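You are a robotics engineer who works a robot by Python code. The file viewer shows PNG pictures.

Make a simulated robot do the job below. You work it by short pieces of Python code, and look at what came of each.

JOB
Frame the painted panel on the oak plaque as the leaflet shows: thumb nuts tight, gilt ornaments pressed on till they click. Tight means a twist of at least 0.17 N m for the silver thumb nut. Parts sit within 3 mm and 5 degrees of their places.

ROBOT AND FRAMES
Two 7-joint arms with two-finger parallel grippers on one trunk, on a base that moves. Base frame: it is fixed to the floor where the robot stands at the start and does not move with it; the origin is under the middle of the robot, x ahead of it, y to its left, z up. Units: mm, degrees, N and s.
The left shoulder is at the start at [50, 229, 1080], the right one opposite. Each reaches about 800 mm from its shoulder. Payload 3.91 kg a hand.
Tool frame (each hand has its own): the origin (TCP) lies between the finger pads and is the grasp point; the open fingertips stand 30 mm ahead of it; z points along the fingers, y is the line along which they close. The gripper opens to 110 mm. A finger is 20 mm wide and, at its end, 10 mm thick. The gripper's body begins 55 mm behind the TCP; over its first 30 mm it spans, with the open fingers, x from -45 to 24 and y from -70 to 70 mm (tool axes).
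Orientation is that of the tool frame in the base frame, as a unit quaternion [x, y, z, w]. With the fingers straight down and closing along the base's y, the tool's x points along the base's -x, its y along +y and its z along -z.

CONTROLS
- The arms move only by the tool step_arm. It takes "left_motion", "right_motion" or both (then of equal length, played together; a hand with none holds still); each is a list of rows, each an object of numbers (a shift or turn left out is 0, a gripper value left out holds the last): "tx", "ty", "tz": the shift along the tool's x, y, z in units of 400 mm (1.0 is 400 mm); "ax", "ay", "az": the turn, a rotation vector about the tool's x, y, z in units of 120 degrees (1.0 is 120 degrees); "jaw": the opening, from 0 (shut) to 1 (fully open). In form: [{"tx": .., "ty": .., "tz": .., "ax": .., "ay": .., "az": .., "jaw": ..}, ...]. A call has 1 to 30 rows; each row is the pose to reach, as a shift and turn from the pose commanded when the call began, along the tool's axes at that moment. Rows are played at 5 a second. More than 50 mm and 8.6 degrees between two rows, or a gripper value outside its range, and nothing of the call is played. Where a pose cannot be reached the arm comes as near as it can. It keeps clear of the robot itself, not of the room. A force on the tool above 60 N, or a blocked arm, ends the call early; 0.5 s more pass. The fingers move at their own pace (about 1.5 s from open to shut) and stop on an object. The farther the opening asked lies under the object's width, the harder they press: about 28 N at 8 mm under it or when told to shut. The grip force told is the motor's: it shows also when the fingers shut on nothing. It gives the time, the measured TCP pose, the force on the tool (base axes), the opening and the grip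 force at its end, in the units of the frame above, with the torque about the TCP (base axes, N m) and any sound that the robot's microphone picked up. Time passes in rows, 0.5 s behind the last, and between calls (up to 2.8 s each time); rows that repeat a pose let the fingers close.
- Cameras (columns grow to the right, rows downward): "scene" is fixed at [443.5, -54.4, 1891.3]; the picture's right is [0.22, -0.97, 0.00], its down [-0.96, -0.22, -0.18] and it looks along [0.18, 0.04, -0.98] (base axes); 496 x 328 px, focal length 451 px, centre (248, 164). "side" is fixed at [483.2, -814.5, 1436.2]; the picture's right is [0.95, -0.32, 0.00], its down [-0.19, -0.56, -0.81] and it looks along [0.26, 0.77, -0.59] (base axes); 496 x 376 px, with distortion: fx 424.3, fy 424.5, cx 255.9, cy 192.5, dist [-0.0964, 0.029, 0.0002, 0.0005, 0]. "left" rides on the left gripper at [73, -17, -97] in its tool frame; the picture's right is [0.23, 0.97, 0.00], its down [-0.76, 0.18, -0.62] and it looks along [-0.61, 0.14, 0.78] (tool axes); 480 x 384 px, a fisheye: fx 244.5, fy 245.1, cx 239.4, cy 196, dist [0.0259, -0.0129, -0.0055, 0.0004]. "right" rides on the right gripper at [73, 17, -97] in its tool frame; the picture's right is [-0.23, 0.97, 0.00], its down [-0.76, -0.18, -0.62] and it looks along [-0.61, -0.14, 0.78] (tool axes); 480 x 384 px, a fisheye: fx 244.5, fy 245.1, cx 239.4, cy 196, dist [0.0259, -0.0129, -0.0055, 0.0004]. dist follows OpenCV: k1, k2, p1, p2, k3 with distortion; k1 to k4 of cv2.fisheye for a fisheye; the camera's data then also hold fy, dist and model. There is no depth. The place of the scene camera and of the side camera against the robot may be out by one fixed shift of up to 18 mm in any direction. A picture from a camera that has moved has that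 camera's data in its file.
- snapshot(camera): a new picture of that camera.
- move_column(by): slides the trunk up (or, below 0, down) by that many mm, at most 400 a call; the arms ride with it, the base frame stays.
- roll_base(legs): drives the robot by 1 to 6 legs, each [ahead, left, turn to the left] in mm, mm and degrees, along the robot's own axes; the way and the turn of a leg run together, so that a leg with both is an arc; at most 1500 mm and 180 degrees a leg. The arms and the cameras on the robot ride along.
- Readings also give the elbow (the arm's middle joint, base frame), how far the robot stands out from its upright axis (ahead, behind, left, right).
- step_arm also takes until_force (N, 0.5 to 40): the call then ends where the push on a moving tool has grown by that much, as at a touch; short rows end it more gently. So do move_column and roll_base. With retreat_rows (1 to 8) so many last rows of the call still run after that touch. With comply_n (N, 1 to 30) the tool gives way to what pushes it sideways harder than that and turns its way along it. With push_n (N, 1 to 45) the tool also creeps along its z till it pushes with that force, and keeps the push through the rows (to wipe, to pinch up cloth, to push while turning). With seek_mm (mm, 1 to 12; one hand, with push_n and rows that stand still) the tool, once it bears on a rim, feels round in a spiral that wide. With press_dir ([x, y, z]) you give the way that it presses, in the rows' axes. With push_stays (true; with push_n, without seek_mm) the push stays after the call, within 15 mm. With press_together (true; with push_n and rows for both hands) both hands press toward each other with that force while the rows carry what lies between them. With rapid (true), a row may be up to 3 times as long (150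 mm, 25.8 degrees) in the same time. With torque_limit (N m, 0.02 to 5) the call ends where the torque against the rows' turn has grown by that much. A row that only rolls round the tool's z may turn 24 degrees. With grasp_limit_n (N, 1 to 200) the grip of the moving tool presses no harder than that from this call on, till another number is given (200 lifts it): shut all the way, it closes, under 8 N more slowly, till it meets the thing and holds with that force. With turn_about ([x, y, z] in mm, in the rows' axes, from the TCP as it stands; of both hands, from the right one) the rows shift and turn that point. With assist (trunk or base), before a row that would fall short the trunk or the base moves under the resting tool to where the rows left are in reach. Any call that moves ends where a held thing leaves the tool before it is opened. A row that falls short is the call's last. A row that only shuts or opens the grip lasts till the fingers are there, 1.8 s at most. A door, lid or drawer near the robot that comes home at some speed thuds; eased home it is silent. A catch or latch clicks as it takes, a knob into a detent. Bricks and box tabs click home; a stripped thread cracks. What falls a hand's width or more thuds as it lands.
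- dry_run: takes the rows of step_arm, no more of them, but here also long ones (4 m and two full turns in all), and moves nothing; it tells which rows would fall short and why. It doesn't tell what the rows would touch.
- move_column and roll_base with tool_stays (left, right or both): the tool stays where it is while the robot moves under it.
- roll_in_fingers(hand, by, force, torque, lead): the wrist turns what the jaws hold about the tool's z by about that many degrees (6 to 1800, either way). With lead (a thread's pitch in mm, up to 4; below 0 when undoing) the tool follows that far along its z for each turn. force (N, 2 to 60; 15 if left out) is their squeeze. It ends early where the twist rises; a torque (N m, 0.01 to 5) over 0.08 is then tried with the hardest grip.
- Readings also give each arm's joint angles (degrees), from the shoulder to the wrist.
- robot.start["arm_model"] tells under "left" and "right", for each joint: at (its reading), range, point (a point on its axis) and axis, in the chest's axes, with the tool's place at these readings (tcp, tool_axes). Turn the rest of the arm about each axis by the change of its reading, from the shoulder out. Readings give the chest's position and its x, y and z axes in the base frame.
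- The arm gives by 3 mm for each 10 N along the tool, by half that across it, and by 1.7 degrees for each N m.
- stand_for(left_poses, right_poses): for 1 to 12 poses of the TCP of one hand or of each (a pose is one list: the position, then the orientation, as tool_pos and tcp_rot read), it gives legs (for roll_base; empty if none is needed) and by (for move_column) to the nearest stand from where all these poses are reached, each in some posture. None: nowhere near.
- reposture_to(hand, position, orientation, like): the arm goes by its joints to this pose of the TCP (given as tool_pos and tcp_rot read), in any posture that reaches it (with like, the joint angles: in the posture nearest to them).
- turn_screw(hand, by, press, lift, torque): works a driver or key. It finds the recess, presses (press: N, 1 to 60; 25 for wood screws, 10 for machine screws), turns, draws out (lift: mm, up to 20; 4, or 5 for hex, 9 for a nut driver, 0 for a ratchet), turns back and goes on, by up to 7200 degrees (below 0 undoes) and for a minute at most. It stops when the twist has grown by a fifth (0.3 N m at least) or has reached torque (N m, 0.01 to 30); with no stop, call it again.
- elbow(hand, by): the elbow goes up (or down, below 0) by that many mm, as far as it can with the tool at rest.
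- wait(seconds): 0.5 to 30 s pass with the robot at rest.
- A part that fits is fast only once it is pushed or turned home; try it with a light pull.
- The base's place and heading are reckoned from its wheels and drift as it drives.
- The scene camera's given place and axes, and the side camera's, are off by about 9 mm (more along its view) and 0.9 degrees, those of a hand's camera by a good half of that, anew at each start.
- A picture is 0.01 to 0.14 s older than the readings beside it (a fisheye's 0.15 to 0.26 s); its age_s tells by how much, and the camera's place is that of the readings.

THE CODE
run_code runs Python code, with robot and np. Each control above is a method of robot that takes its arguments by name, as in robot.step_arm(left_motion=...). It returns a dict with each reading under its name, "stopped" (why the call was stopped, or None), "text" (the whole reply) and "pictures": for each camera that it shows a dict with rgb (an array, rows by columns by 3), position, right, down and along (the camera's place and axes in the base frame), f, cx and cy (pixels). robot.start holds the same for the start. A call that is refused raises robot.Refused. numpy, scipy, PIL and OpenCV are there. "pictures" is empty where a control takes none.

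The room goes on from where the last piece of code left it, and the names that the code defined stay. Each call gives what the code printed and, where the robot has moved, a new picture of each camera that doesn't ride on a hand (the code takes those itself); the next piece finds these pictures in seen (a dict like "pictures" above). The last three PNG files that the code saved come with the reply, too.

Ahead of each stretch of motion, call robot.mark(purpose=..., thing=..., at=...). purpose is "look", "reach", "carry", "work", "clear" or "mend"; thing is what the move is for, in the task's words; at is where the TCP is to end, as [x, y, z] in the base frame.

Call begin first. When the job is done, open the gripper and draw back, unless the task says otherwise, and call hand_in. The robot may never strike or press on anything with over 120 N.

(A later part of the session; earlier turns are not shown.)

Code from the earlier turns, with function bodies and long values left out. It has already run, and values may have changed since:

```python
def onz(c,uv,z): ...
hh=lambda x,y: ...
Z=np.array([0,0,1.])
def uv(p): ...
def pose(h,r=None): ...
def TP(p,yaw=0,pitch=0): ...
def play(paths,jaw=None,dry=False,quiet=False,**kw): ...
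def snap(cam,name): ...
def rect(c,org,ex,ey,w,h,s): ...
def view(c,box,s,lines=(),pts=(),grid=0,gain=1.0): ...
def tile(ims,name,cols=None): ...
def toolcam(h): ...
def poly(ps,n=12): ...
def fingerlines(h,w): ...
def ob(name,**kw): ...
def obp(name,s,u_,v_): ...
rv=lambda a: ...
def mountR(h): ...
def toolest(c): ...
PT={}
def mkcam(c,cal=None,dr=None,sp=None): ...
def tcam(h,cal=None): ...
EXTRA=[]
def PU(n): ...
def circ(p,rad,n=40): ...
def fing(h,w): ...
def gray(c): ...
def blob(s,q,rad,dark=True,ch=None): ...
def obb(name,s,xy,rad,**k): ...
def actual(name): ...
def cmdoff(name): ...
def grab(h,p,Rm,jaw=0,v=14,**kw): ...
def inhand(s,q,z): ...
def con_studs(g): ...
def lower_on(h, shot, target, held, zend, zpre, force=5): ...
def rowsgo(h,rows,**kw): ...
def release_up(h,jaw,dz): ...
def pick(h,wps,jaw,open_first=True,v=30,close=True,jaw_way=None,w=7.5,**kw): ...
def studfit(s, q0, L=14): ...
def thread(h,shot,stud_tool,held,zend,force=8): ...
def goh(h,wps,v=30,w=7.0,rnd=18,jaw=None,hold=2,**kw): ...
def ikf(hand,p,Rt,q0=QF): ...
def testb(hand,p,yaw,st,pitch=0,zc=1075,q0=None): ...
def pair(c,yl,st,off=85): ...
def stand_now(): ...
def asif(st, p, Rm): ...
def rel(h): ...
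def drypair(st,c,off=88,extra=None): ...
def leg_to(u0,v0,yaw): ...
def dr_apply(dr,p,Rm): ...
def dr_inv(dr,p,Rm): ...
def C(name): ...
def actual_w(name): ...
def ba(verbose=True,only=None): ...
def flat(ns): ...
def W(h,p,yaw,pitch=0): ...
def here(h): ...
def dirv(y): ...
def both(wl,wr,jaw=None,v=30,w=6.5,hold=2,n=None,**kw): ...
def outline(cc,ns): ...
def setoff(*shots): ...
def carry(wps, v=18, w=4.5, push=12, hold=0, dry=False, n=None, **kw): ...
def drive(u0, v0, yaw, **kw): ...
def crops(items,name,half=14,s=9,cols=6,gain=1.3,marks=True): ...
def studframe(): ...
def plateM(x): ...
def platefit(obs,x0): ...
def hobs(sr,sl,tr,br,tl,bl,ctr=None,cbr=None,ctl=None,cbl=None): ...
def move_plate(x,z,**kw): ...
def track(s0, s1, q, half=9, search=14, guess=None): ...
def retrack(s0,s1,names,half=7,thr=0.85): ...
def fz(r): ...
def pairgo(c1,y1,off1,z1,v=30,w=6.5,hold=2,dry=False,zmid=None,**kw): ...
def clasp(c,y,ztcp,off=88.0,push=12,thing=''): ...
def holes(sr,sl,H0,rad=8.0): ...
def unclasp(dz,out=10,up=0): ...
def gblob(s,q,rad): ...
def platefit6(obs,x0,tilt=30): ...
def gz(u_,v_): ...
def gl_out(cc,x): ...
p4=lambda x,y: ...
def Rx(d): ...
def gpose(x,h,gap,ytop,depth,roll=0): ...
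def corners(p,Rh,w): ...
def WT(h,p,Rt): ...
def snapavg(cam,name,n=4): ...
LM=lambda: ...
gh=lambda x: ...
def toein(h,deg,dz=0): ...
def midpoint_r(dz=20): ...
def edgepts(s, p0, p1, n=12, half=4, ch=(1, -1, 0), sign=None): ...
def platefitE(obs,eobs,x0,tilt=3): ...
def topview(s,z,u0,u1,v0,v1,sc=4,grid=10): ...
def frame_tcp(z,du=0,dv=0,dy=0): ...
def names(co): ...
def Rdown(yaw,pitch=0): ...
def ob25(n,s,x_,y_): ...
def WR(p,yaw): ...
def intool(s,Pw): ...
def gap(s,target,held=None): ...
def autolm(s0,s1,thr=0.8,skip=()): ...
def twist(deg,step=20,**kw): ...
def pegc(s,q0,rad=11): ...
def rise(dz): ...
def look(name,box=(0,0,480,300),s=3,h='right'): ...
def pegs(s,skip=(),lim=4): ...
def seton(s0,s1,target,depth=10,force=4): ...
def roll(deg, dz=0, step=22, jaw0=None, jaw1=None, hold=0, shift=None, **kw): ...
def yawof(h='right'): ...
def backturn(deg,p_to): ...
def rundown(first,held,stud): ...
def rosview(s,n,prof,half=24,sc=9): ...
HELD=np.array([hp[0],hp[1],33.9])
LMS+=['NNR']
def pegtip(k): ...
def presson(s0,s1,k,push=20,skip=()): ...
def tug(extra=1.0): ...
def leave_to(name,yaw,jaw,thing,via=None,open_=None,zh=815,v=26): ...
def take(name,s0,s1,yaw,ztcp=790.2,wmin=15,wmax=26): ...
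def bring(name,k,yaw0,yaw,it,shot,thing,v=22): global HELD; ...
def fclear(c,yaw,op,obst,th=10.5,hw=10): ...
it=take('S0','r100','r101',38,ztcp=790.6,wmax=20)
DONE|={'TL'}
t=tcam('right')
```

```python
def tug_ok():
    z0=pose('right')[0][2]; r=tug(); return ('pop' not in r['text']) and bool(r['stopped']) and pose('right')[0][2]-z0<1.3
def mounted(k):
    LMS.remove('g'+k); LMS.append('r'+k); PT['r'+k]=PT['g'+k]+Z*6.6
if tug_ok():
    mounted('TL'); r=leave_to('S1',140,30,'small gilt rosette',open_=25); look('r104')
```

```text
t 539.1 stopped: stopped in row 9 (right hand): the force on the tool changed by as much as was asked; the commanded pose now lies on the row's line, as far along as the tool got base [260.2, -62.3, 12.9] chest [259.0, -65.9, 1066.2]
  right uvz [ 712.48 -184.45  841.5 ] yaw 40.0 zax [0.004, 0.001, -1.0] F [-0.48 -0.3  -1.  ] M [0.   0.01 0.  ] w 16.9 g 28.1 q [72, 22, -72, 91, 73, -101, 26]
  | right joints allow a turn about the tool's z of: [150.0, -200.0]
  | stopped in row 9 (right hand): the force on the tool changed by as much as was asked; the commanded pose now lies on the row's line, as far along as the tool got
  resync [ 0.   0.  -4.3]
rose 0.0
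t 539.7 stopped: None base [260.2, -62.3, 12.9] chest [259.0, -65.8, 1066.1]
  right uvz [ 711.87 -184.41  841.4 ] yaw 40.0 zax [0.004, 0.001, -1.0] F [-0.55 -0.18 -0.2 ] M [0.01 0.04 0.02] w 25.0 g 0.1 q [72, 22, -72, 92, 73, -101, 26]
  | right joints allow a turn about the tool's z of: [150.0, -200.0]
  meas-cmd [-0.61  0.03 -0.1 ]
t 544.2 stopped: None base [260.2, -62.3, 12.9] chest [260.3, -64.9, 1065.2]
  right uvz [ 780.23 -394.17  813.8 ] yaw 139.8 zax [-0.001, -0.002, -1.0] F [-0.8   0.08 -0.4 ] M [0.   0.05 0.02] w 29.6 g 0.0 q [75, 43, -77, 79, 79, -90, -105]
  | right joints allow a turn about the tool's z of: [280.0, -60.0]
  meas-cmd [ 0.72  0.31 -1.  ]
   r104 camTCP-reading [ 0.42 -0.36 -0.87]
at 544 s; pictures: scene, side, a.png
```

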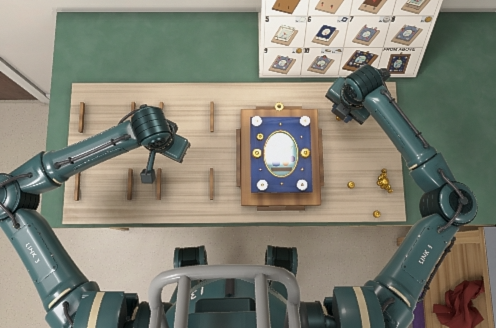

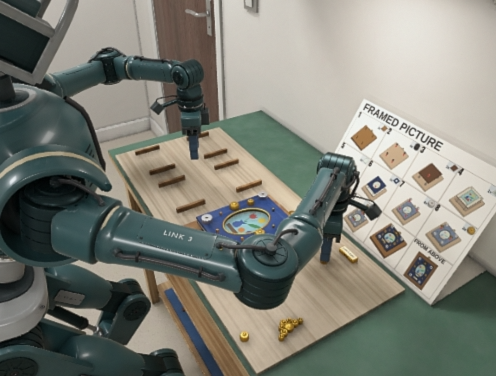

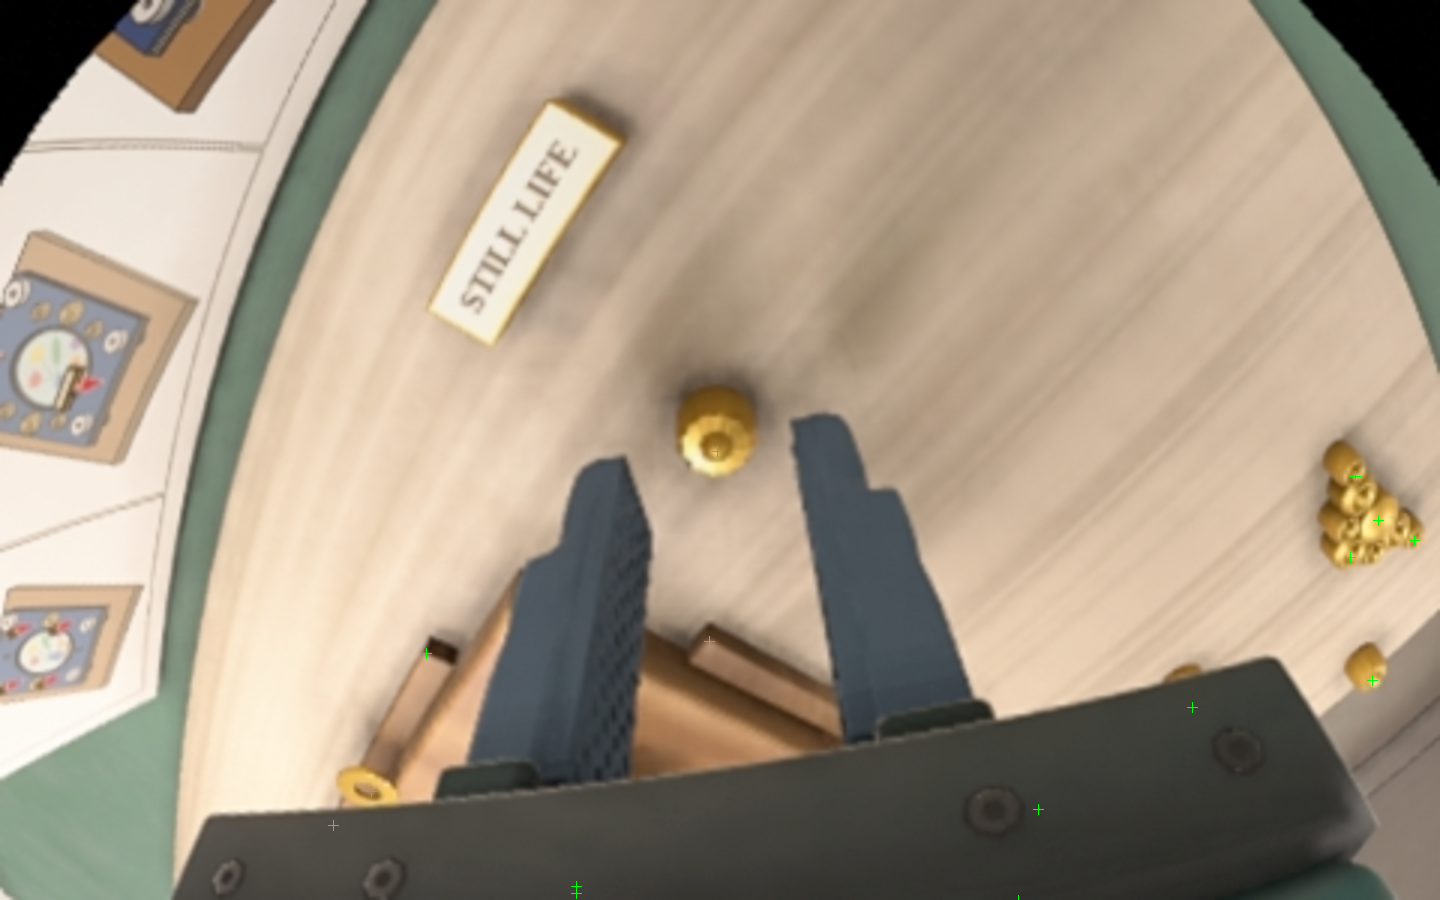

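```python
for n,xy in dict(S1=(716,446),cFr=(425,651),cRf=(708,639),ring=(368,789),kw1=(1357,470),S3=(1373,678)).items(): ob(n,r104=xy)
for n,(q1,q2) in dict(aFR=((551,100),(1214,99)),aNR=((624,143),(1209,145)),aNL=((492,346),(1073,108)),aFL=((428,308),(1079,60))).items():
    ob(n,r104=q1,r63=q2); PT[n]=np.ravel(onz(C('r104'),hh(*q1),768))
ob('aFR',r89=(173,405)); ob('aFL',r89=(263,556))
sg=ba(only=['r104','r89','r63']); setoff('r104'); print(intool('r104',PT['S1']))
for n in('aFR','aNR','aNL','aFL'): print(n,PU(n))
it=take('S1','r104','r105',140,ztcp=790.8,wmax=20)
r=bring('S1','TR',140,140,it,'r106','small gilt rosette',v=20)
```

```text
left [ 1.86 -2.09  2.01  0.19  0.12  0.37] +- [0.26 0.23 0.3  0.08 0.06 0.05]
right [-2.59 -1.55  6.21  0.54 -0.45 -0.16] +- [0.15 0.14 0.25 0.04 0.04 0.04]
drift {0: array([-2.57,  2.41,  0.24]), 2: array([-2.24, -4.93, -0.48]), 3: array([-1.63, -1.05,  0.21]), 4: array([-2.82, -4.03, -0.29]), 5: array([-1.66, -0.72,  0.41])}
l26 rms 0.47 [ 0.38  0.08  0.38 -0.02  0.06 -0.04] [('cLn', [-1.3, -0.2])]
le0 rms 0.42 [ 0.04  0.27  0.28  0.   -0.03 -0.02] [('bcNR', [0.6, -1.3])]
r104 rms 0.32 [-0.88  0.71  0.1  -0.05  0.04  0.04] []
r34 rms 0.46 [ 0.15 -0.6  -0.56 -0.08 -0.01  0.07] [('cRn', [0.1, -1.2])]
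r52 rms 0.6 [ 0.45  0.37 -0.46 -0.03  0.02 -0.05] [('cFl', [-1.4, 1.2]), ('nC', [0.1, 1.3])]
r63 rms 0.39 [-0.55 -0.75  0.12  0.03  0.07  0.1 ] []
r64 rms 0.5 [-0.04 -0.53 -0.18  0.07 -0.05  0.1 ] [('gTR', [-0.8, 1.2])]
r89 rms 0.23 [ 0.35 -0.52 -0.17  0.02 -0.03 -0.02] []
r92 rms 0.39 [-0.01  0.86 -0.4   0.01  0.02  0.01] [('gT', [1.4, -0.4])]
right OFF [-0.23 -1.03  1.33] true [ 779.14 -392.25  813.47] yaw 140.17 zax [-0.002, -0.003, -1.0]
[ 0.27 -0.19 44.93]
aFR [ 844.69 -430.95  768.42]
aNR [ 829.56 -431.65  768.66]
aNL [ 829.14 -384.9   769.49]
aFL [ 843.74 -384.67  769.42]
t 546.1 stopped: None base [260.2, -62.3, 12.9] chest [260.3, -65.0, 1065.2]
  right uvz [ 779.62 -394.14  791.8 ] yaw 139.6 zax [-0.001, -0.002, -1.0] F [ 0.14 -0.75  0.8 ] M [-0.01 -0.04 -0.01] w 16.9 g 28.0 q [73, 43, -77, 78, 77, -88, -106]
  | right joints allow a turn about the tool's z of: [280.0, -60.0]
  meas-cmd [-0.12  0.49 -0.33]
   r105 camTCP-reading [ 0.63  1.04 -0.37]
lost ring r105 0.47
r105 8 pts, max res 0.67
right OFF [-0.24 -0.7   0.13] true [ 779.37 -392.73  792.  ] yaw 140.02 zax [-0.002, -0.003, -1.0]
in tool [-0.24 -0.34 23.47]
t 549.4 stopped: None base [260.2, -62.3, 12.9] chest [259.7, -65.1, 1066.2]
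  right uvz [ 712.62 -286.17  855.8 ] yaw 139.6 zax [-0.001, -0.002, -1.0] F [-0.53 -0.09 -0.1 ] M [ 0.    0.   -0.04] w 16.8 g 27.9 q [76, 39, -76, 98, 80, -97, -82]
  | right joints allow a turn about the tool's z of: [260.0, -90.0]
  meas-cmd [0.82 1.29 1.13]
   r106 camTCP-reading [ 0.71  0.51 -1.77]
at 549 s; pictures: scene, side, b.png, a.png
```

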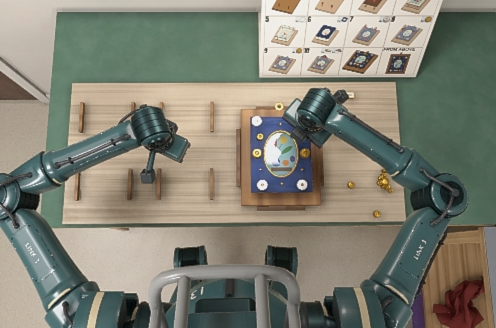

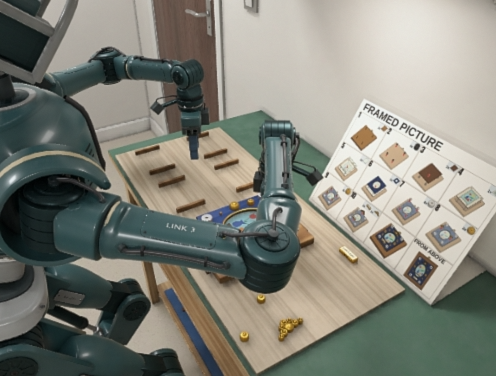

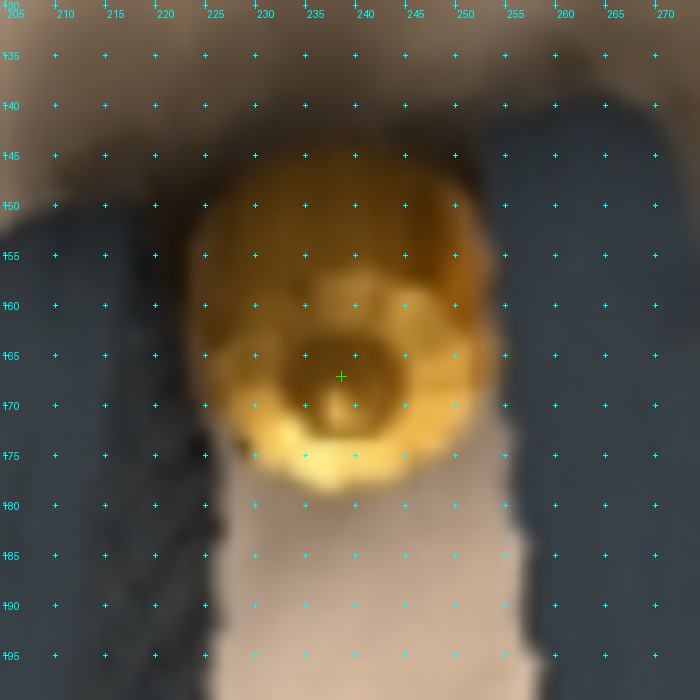

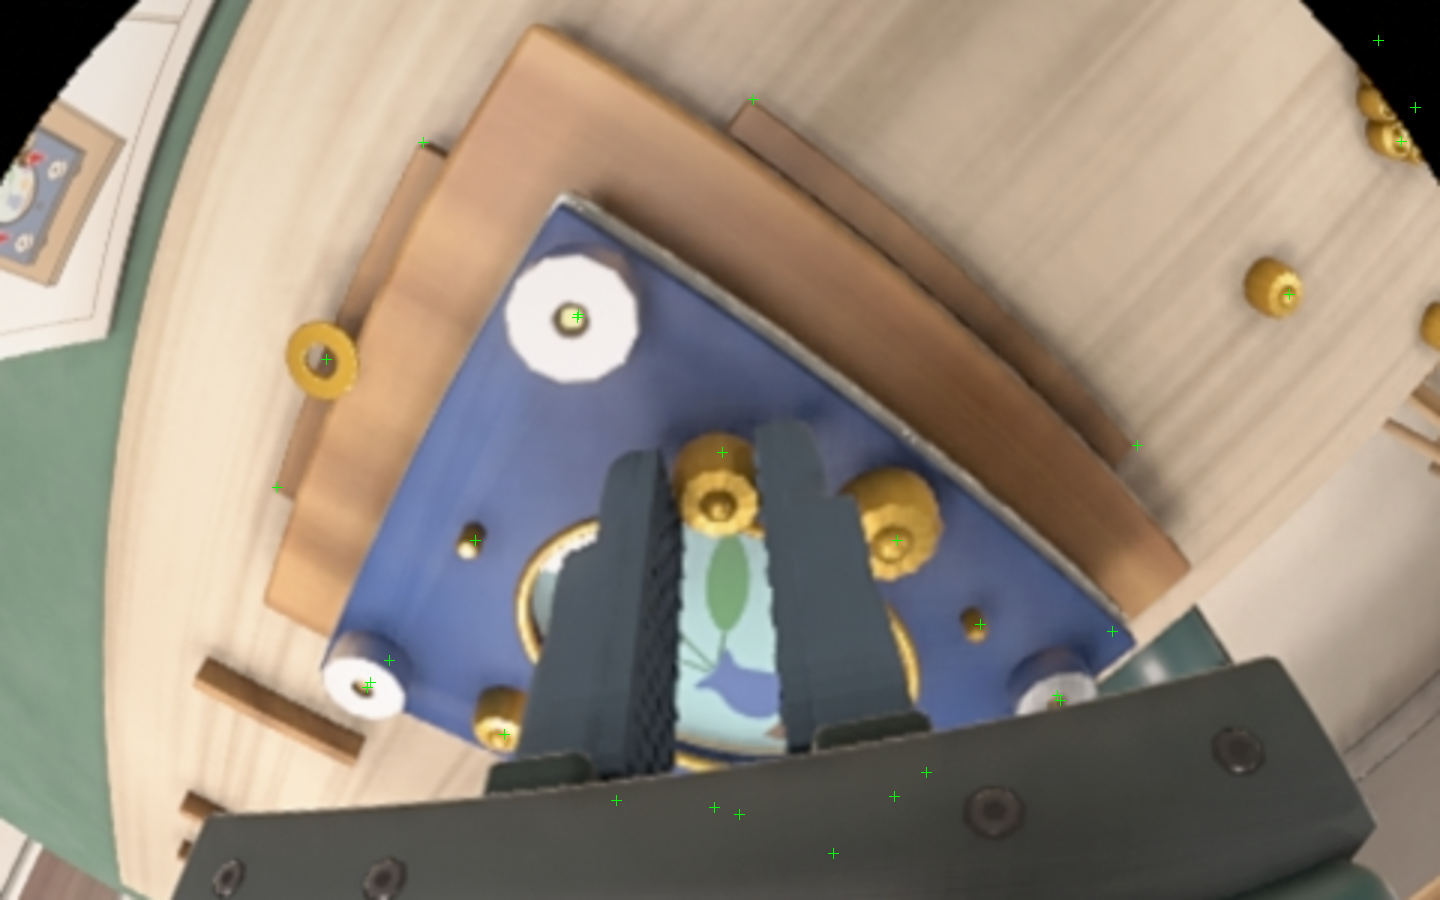

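```python
DONE|={'TR'}
HELD[:2]=np.ravel(onz(tcam('right'),[239.0,167.7],23.5))[:2]
print(pegs('r106'))
for n,xy in dict(NFR=(572,319),NFL=(362,687),ring=(321,360),rR=(893,544),cFr=(420,144),cRf=(750,101),cRn=(1134,447),S2=(1287,294)).items(): ob(n,r106=xy)
sg=ba(verbose=False); setoff('r106'); print(HELD,uv(gap('r106',pegtip('TR'))))
robot.mark(purpose='work',thing='small gilt rosette',at=(pose('right')[0]-13*Z).tolist())
r=presson('r106','r107','TR')
```

```text
['T', 'BR']
right OFF [-0.5  -0.9  -0.08] true [ 710.9  -285.85  854.75] yaw 140.11 zax [-0.001, -0.001, -1.0]
[-0.65 -0.22 34.4 ] [ 0.26 -0.22 -3.37]
t 550.5 stopped: None base [260.2, -62.3, 12.9] chest [259.7, -65.1, 1066.2]
  right uvz [ 711.95 -285.5   850.6 ] yaw 139.6 zax [-0.001, -0.002, -1.0] F [-0.91 -0.41 -0.4 ] M [-0.01  0.    0.02] w 16.8 g 28.4 q [76, 39, -76, 98, 80, -97, -82]
  | right joints allow a turn about the tool's z of: [260.0, -90.0]
  meas-cmd [-0.11  2.17 -0.39]
t 552.6 stopped: stopped in row 3 (right hand): it sank and bears again, or is held from two sides; the commanded pose is now the measured one base [260.1, -62.3, 12.9] chest [259.2, -65.1, 1065.9]
  right uvz [ 711.94 -286.94  842.4 ] yaw 139.6 zax [0.003, 0.001, -1.0] F [-2.7  -0.62  2.6 ] M [-0.03  0.05 -0.03] w 16.8 g 27.5 q [75, 39, -76, 98, 79, -96, -82]
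  | right joints allow a turn about the tool's z of: [260.0, -90.0]
  | the right tool went since the first touch: [-0.1, 0.0, -0.8]
  | heard: snap
  | stopped in row 3 (right hand): it sank and bears again, or is held from two sides; the commanded pose is now the measured one
   r107 camTCP-reading [ 1.67  0.73 -0.87]
r107 10 pts, max res 0.89
right OFF [-0.49 -0.5   0.23] true [ 711.02 -285.72  842.17] yaw 140.04 zax [0.002, 0.001, -1.0]
gap [ 0.03 -0.44  9.21]
at 553 s; pictures: scene, side, a.png
```

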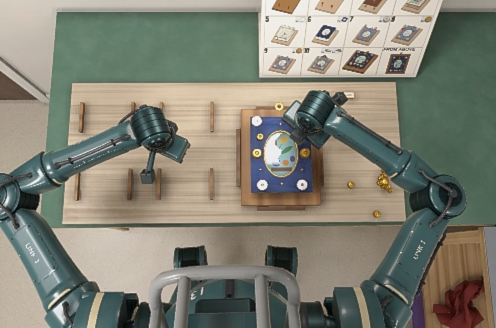

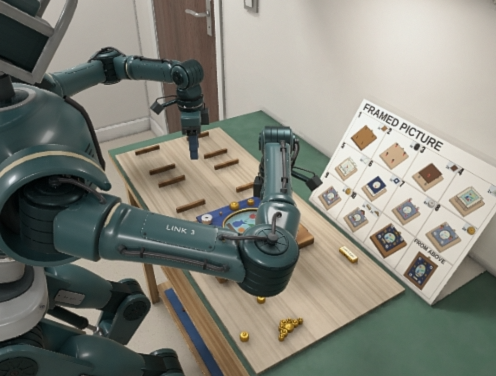

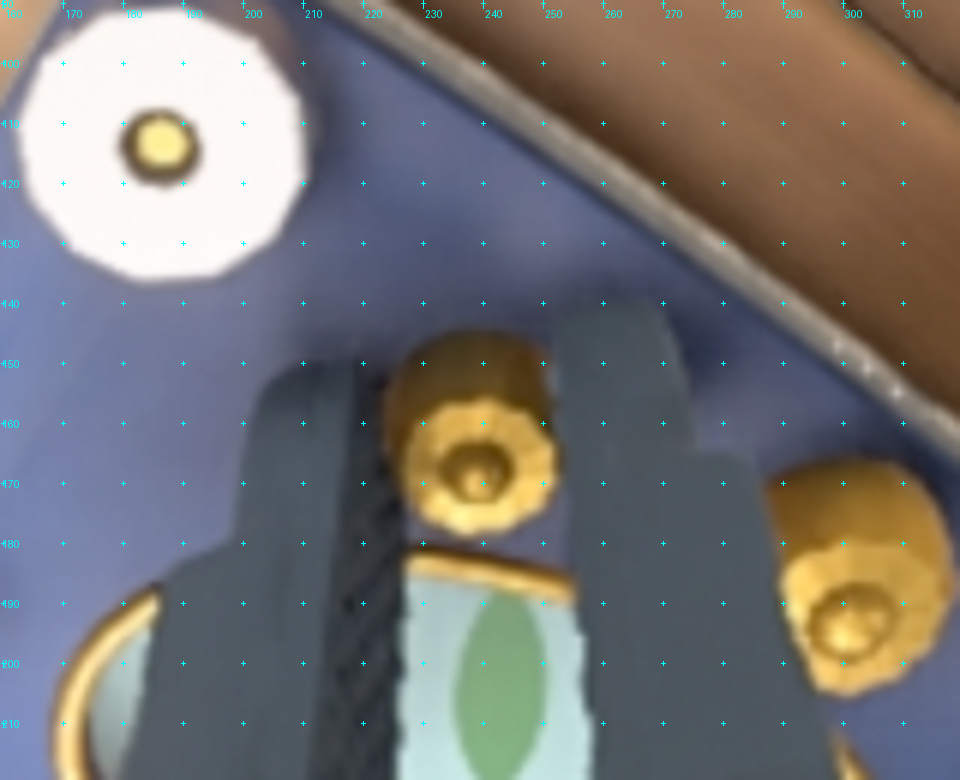

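```python
if tug_ok():
    mounted('TR'); p_=PU('S3')
    rr=play({'right':[WR([560,-440,866],140),WR([p_[0],p_[1],815],140),WR([p_[0],p_[1],790],140)]},dry=True)
    if 'every row' in rr['text']:
        r=leave_to('S3',140,30,'small gilt rosette',open_=25); look('r108')
```

```text
t 554.9 stopped: stopped in row 9 (right hand): the force on the tool changed by as much as was asked; the commanded pose now lies on the row's line, as far along as the tool got base [260.2, -62.3, 12.9] chest [259.7, -65.1, 1066.2]
  right uvz [ 712.03 -286.96  842.4 ] yaw 139.6 zax [0.001, 0.002, -1.0] F [-1.4 -0.3  0. ] M [-0.   -0.02 -0.02] w 16.8 g 28.5 q [75, 39, -76, 98, 79, -96, -82]
  | right joints allow a turn about the tool's z of: [260.0, -90.0]
  | stopped in row 9 (right hand): the force on the tool changed by as much as was asked; the commanded pose now lies on the row's line, as far along as the tool got
  resync [ 0.1  -0.02 -4.3 ]
rose 0.0
every row is in reach
t 555.5 stopped: None base [260.2, -62.2, 12.9] chest [259.7, -65.0, 1066.2]
  right uvz [ 713.11 -286.28  842.6 ] yaw 139.6 zax [0.003, 0.001, -1.0] F [-0.71  0.47  0.3 ] M [ 0.02 -0.   -0.01] w 24.4 g 0.0 q [75, 39, -76, 98, 79, -96, -82]
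  | right joints allow a turn about the tool's z of: [260.0, -90.0]
  meas-cmd [1.08 0.68 0.2 ]
t 559.5 stopped: None base [260.2, -62.3, 12.9] chest [259.7, -65.0, 1066.2]
  right uvz [ 525.6  -478.77  814.7 ] yaw 139.6 zax [0.001, 0.002, -1.0] F [0.3  0.86 0.4 ] M [-0.02  0.   -0.02] w 29.7 g 0.1 q [60, 93, -75, 134, 81, -78, -98]
  | right joints allow a turn about the tool's z of: [270.0, -70.0]
  meas-cmd [-0.24 -0.41 -0.1 ]
   r108 camTCP-reading [ 0.63  1.53 -0.93]
at 560 s; pictures: scene, side, a.png
```

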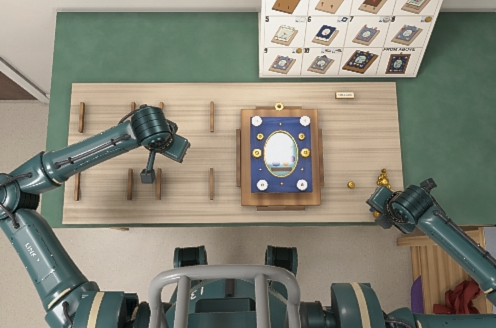

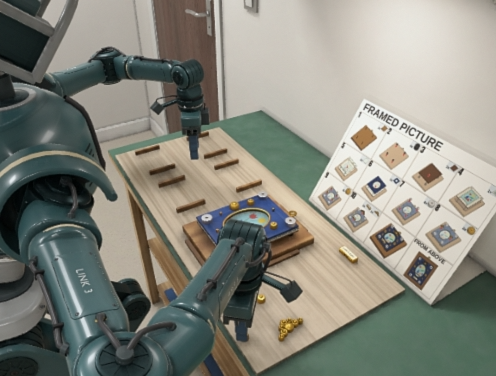

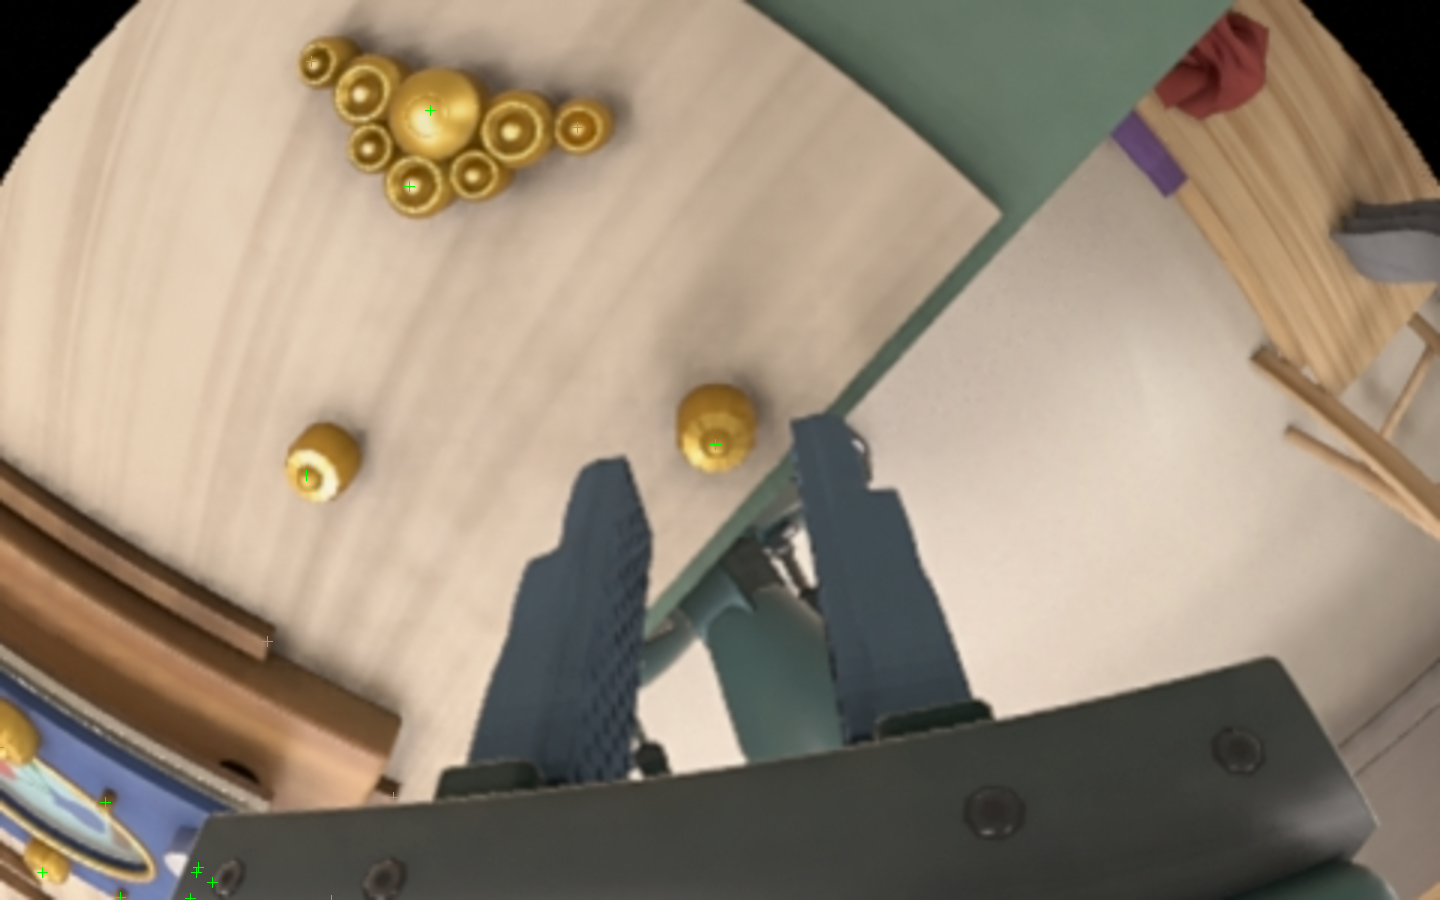

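```python
for n,xy in dict(S3=(716,442),S2=(309,477),kw1=(314,63),kw2=(579,128),kpeak=(412,186),km1=(360,94),km2=(511,131),ki1=(367,149),ki2=(473,175),cRn=(269,642)).items(): ob(n,r108=xy)
sg=ba(verbose=False); setoff('r108'); print(intool('r108',PT['S3']))
it=take('S3','r108','r109',140,ztcp=790.8,wmax=20)
r=bring('S3','BL',140,143,it,'r110','small gilt rosette',v=24)
```

```text
right OFF [-0.39 -0.43  0.06] true [ 526.21 -478.54  814.74] yaw 139.96 zax [0.001, 0.002, -1.0]
[ 0.01 -0.36 46.43]
t 561.5 stopped: None base [260.2, -62.3, 12.9] chest [259.6, -65.1, 1066.2]
  right uvz [ 527.2  -477.59  790.6 ] yaw 139.6 zax [0.001, 0.002, -1.0] F [-0.81 -0.43  0.2 ] M [ 0.03  0.   -0.01] w 16.4 g 28.2 q [57, 91, -77, 132, 77, -75, -97]
  | right joints allow a turn about the tool's z of: [260.0, -70.0]
  meas-cmd [ 1.08  0.42 -0.26]
   r109 camTCP-reading [-0.36  1.24 -1.53]
lost kw2 r109 0.58
lost ki2 r109 0.67
r109 7 pts, max res 0.36
right OFF [-1.56 -0.26  0.96] true [ 527.66 -478.38  789.9 ] yaw 139.92 zax [-0.0, 0.003, -1.0]
in tool [-1.03  0.62 21.55]
t 566.4 stopped: None base [260.2, -62.3, 12.9] chest [259.5, -63.8, 1066.6]
  right uvz [ 631.09 -185.38  850.8 ] yaw 142.6 zax [0.004, 0.003, -1.0] F [ 0.64 -0.35 -0.3 ] M [-0.02  0.02  0.01] w 16.4 g 27.9 q [74, 28, -77, 111, 79, -100, -62]
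  | right joints allow a turn about the tool's z of: [230.0, -110.0]
  meas-cmd [ 1.15  1.49 -1.77]
   r110 camTCP-reading [1.09 0.47 1.09]
at 566 s; pictures: scene, side, b.png, a.png
```

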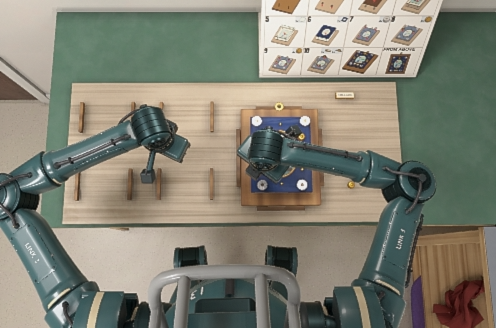

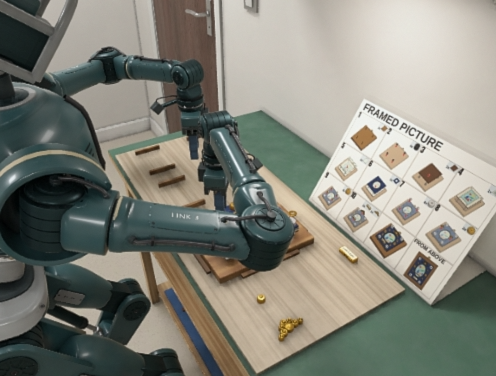

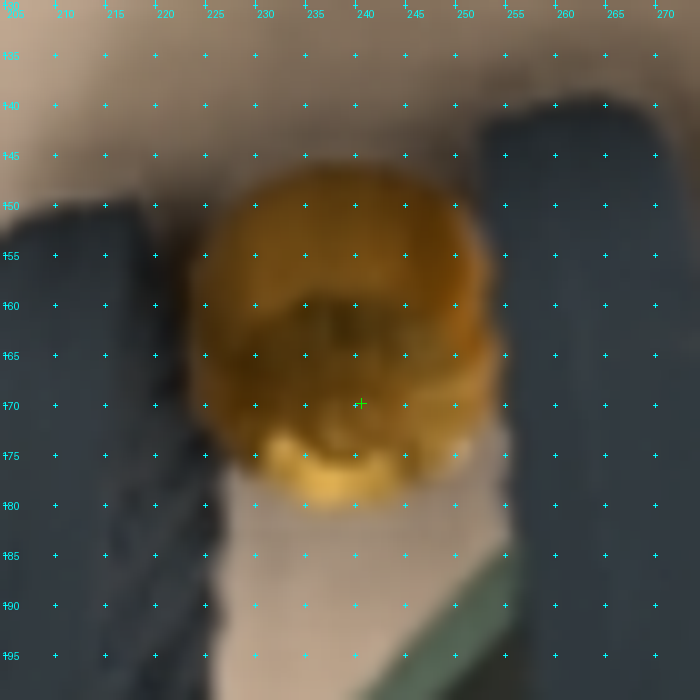

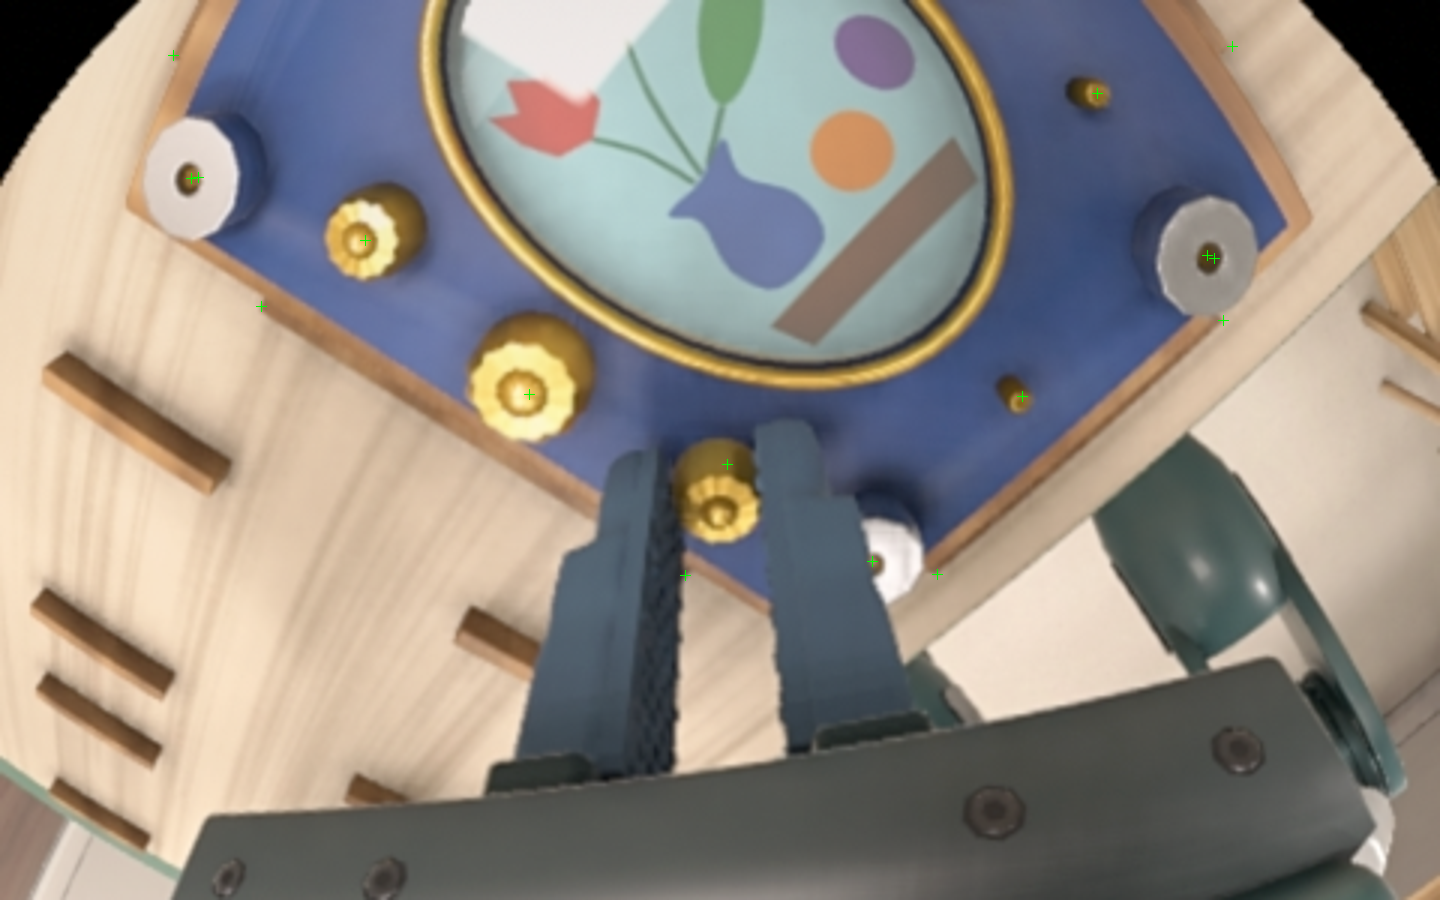

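```python
DONE|={'BL'}
HELD[:2]=np.ravel(onz(tcam('right'),[239.2,169.5],21.6))[:2]
print(pegs('r110'))
for n,xy in dict(NFL=(188,179),NNR=(1209,258),rL=(521,393),rTL=(359,240)).items(): ob(n,r110=xy)
EXTRA.append(lambda P:np.r_[(P('rTL')-P('gTL'))[:2]/0.3,(P('rTL')-P('rL'))[2]/0.4])
sg=ba(verbose=False); setoff('r110'); print(HELD,uv(gap('r110',pegtip('BL'))))
robot.mark(purpose='work',thing='small gilt rosette',at=(pose('right')[0]-12*Z).tolist())
r=presson('r110','r111','BL')
```

```text
['B', 'BR']
right OFF [-0.77 -1.07  0.92] true [ 628.56 -185.7   851.65] yaw 143.06 zax [0.004, 0.004, -1.0]
[-0.63 -0.1  32.3 ] [-0.7   0.05 -2.39]
t 567.4 stopped: None base [260.2, -62.2, 12.9] chest [259.5, -63.8, 1066.6]
  right uvz [ 631.39 -187.19  850.7 ] yaw 142.6 zax [0.004, 0.003, -1.0] F [-0.26 -1.17  0.1 ] M [-0.01  0.01  0.02] w 16.4 g 28.0 q [74, 28, -77, 111, 78, -99, -62]
  | right joints allow a turn about the tool's z of: [240.0, -110.0]
  meas-cmd [ 2.16 -0.37  0.81]
t 570.0 stopped: stopped in row 3 (right hand): it sank and bears again, or is held from two sides; the commanded pose is now the measured one base [260.1, -62.2, 12.9] chest [259.0, -64.0, 1066.3]
  right uvz [ 630.76 -186.84  840.9 ] yaw 142.6 zax [-0.005, 0.004, -1.0] F [-2.39  0.33  2.7 ] M [-0.    0.08  0.01] w 16.4 g 28.1 q [73, 28, -78, 110, 78, -99, -62]
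  | right joints allow a turn about the tool's z of: [240.0, -110.0]
  | the right tool went since the first touch: [-0.3, 0.4, -0.7]
  | heard: snap
  | stopped in row 3 (right hand): it sank and bears again, or is held from two sides; the commanded pose is now the measured one
   r111 camTCP-reading [0.51 3.34 0.57]
r111 6 pts, max res 0.48
right OFF [ 0.46 -1.25  0.38] true [ 628.14 -185.51  840.52] yaw 143.05 zax [-0.005, 0.005, -1.0]
gap [ 0.03 -0.17  8.75]
at 570 s; pictures: scene, side, a.png
```

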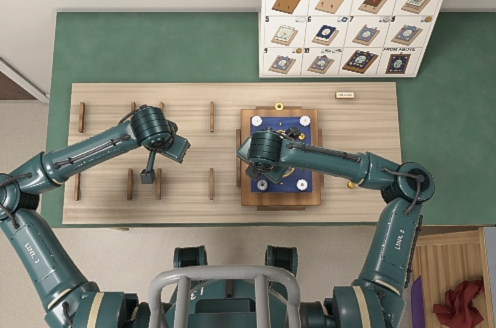

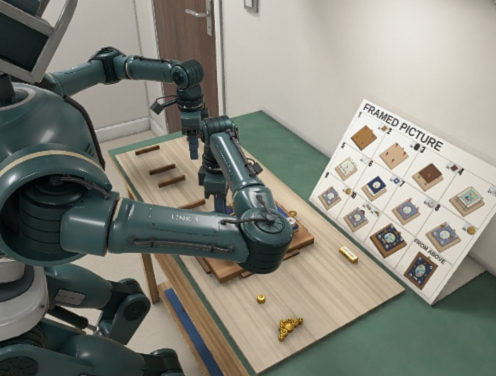

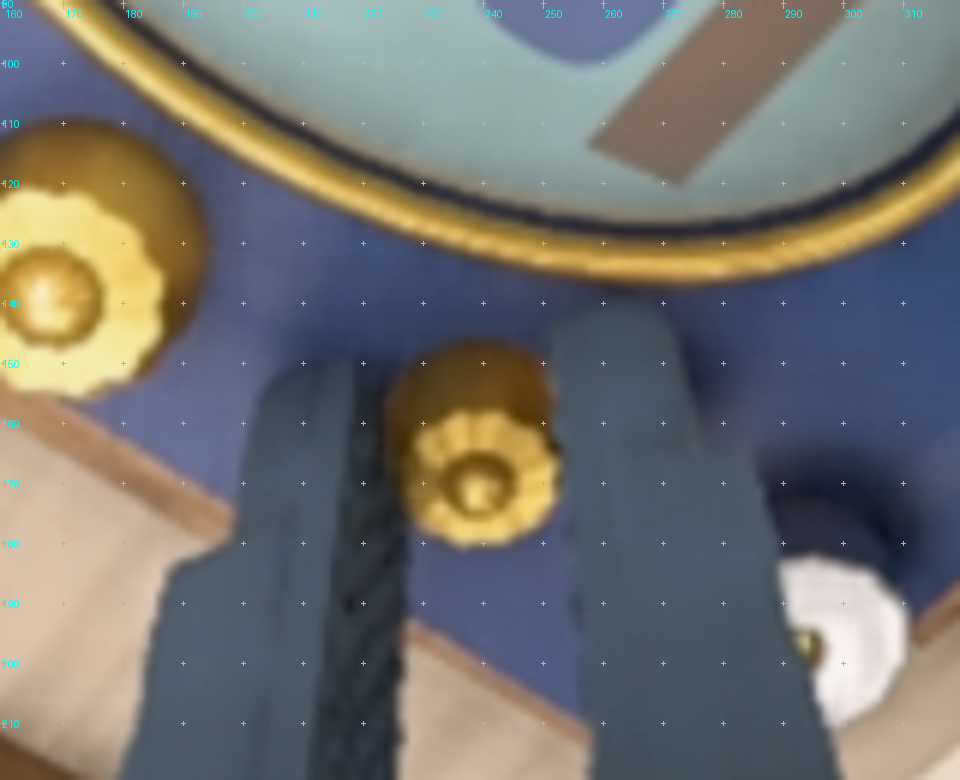

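```python
if tug_ok():
    mounted('BL'); r=leave_to('S2',65,30,'small gilt rosette',open_=24); look('r112')
```

```text
t 571.6 stopped: stopped in row 5 (right hand): the force on the tool changed by as much as was asked; the commanded pose now lies on the row's line, as far along as the tool got base [260.2, -62.3, 12.9] chest [259.5, -63.8, 1066.7]
  right uvz [ 630.73 -186.94  840.9 ] yaw 142.6 zax [-0.002, 0.005, -1.0] F [-0.75  0.78  0.  ] M [-0.01 -0.03 -0.01] w 16.4 g 28.2 q [73, 28, -78, 111, 78, -99, -62]
  | right joints allow a turn about the tool's z of: [240.0, -110.0]
  | stopped in row 5 (right hand): the force on the tool changed by as much as was asked; the commanded pose now lies on the row's line, as far along as the tool got
  resync [-0.02 -0.1  -4.3 ]
rose 0.0
t 572.2 stopped: None base [260.2, -62.3, 12.9] chest [259.5, -63.9, 1066.6]
  right uvz [ 631.43 -186.58  841.5 ] yaw 142.6 zax [-0.002, 0.005, -1.0] F [-0.26 -0.25  0.7 ] M [0.02 0.04 0.  ] w 23.8 g 0.1 q [73, 28, -78, 110, 78, -99, -62]
  | right joints allow a turn about the tool's z of: [240.0, -110.0]
  meas-cmd [0.7  0.36 0.6 ]
t 576.1 stopped: None base [260.2, -62.3, 12.9] chest [259.5, -63.9, 1066.6]
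  right uvz [ 600.53 -415.59  814.4 ] yaw 64.8 zax [0.001, -0.002, -1.0] F [-0.29  0.07  0.1 ] M [0.01 0.01 0.02] w 29.6 g 0.2 q [60, 71, -68, 124, 78, -89, -14]
  | right joints allow a turn about the tool's z of: [180.0, -160.0]
  meas-cmd [-0.07  1.88 -0.4 ]
   r112 camTCP-reading [0.28 0.69 0.74]
at 576 s; pictures: scene, side, a.png
```

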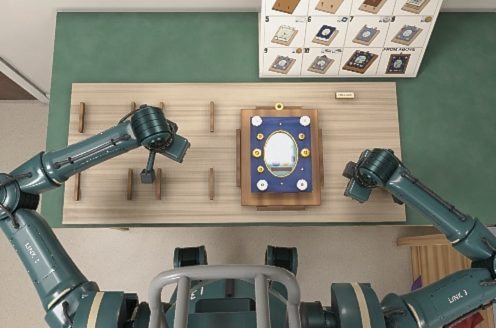

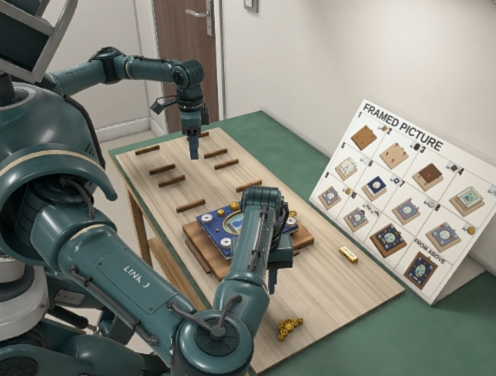

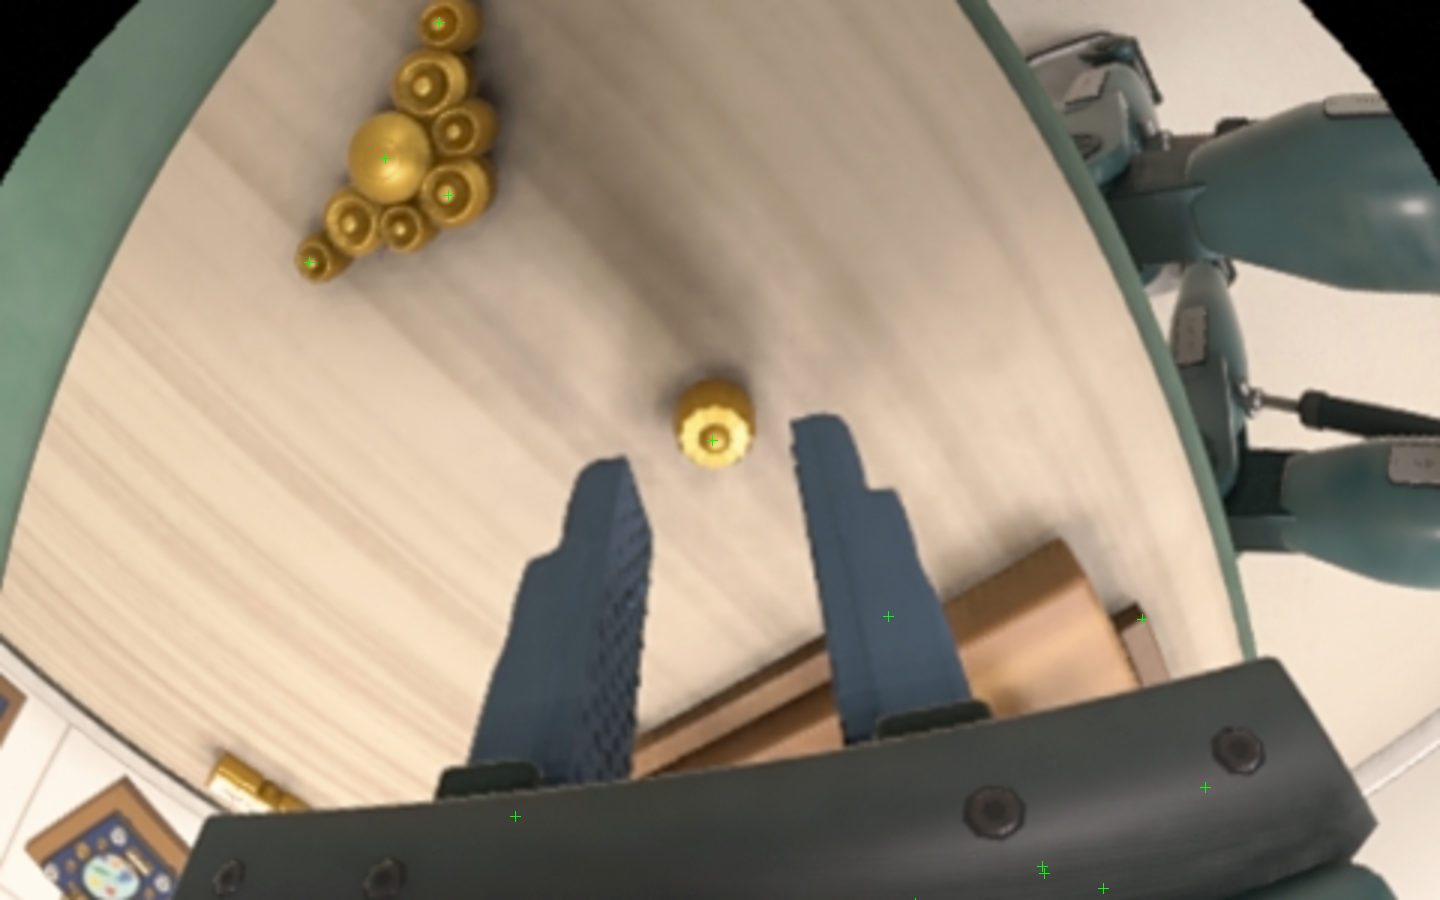

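```python
for n,xy in dict(S2=(714,438),kw1=(311,263),kw2=(439,22),kpeak=(449,194),km1=(349,224),km2=(424,85),ki1=(399,229),ki2=(454,130),cNr=(1143,617)).items(): ob(n,r112=xy)
sg=ba(verbose=False); setoff('r112'); print(intool('r112',PT['S2']))
it=take('S2','r112','r113',65,ztcp=791.0,wmax=20)
r=bring('S2','BR',65,38,it,'r114','small gilt rosette',v=20)
```

```text
right OFF [-0.18 -2.28 -0.19] true [ 600.28 -415.3   814.99] yaw 65.12 zax [-0.001, -0.001, -1.0]
[ 1.11 -0.75 46.62]
t 578.3 stopped: None base [260.2, -62.3, 12.9] chest [259.5, -63.9, 1066.6]
  right uvz [ 600.64 -418.28  791.8 ] yaw 64.8 zax [0.001, -0.002, -1.0] F [-0.87  0.71  0.  ] M [-0.    0.03 -0.02] w 16.7 g 28.0 q [57, 70, -70, 122, 75, -86, -14]
  | right joints allow a turn about the tool's z of: [190.0, -160.0]
  meas-cmd [-0.11  0.57  0.99]
   r113 camTCP-reading [ 1.26  0.47 -1.36]
lost ki2 r113 0.63
lost cNr r113 0.6
r113 5 pts, max res 0.34
right OFF [-0.11 -1.54  0.37] true [ 600.37 -417.41  790.44] yaw 65.19 zax [-0.0, -0.001, -1.0]
in tool [-0.7   0.22 22.05]
t 581.8 stopped: None base [260.2, -62.3, 12.9] chest [259.0, -65.3, 1065.7]
  right uvz [ 629.12 -287.34  853.8 ] yaw 38.0 zax [0.004, 0.001, -1.0] F [ 0.86 -0.3  -1.2 ] M [-0.05  0.    0.03] w 16.2 g 28.4 q [69, 45, -69, 119, 79, -101, 32]
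  | right joints allow a turn about the tool's z of: [140.0, -200.0]
  meas-cmd [-0.14  0.98  0.61]
   r114 camTCP-reading [ 1.17  2.15 -1.51]
at 582 s; pictures: scene, side, b.png, a.png
```

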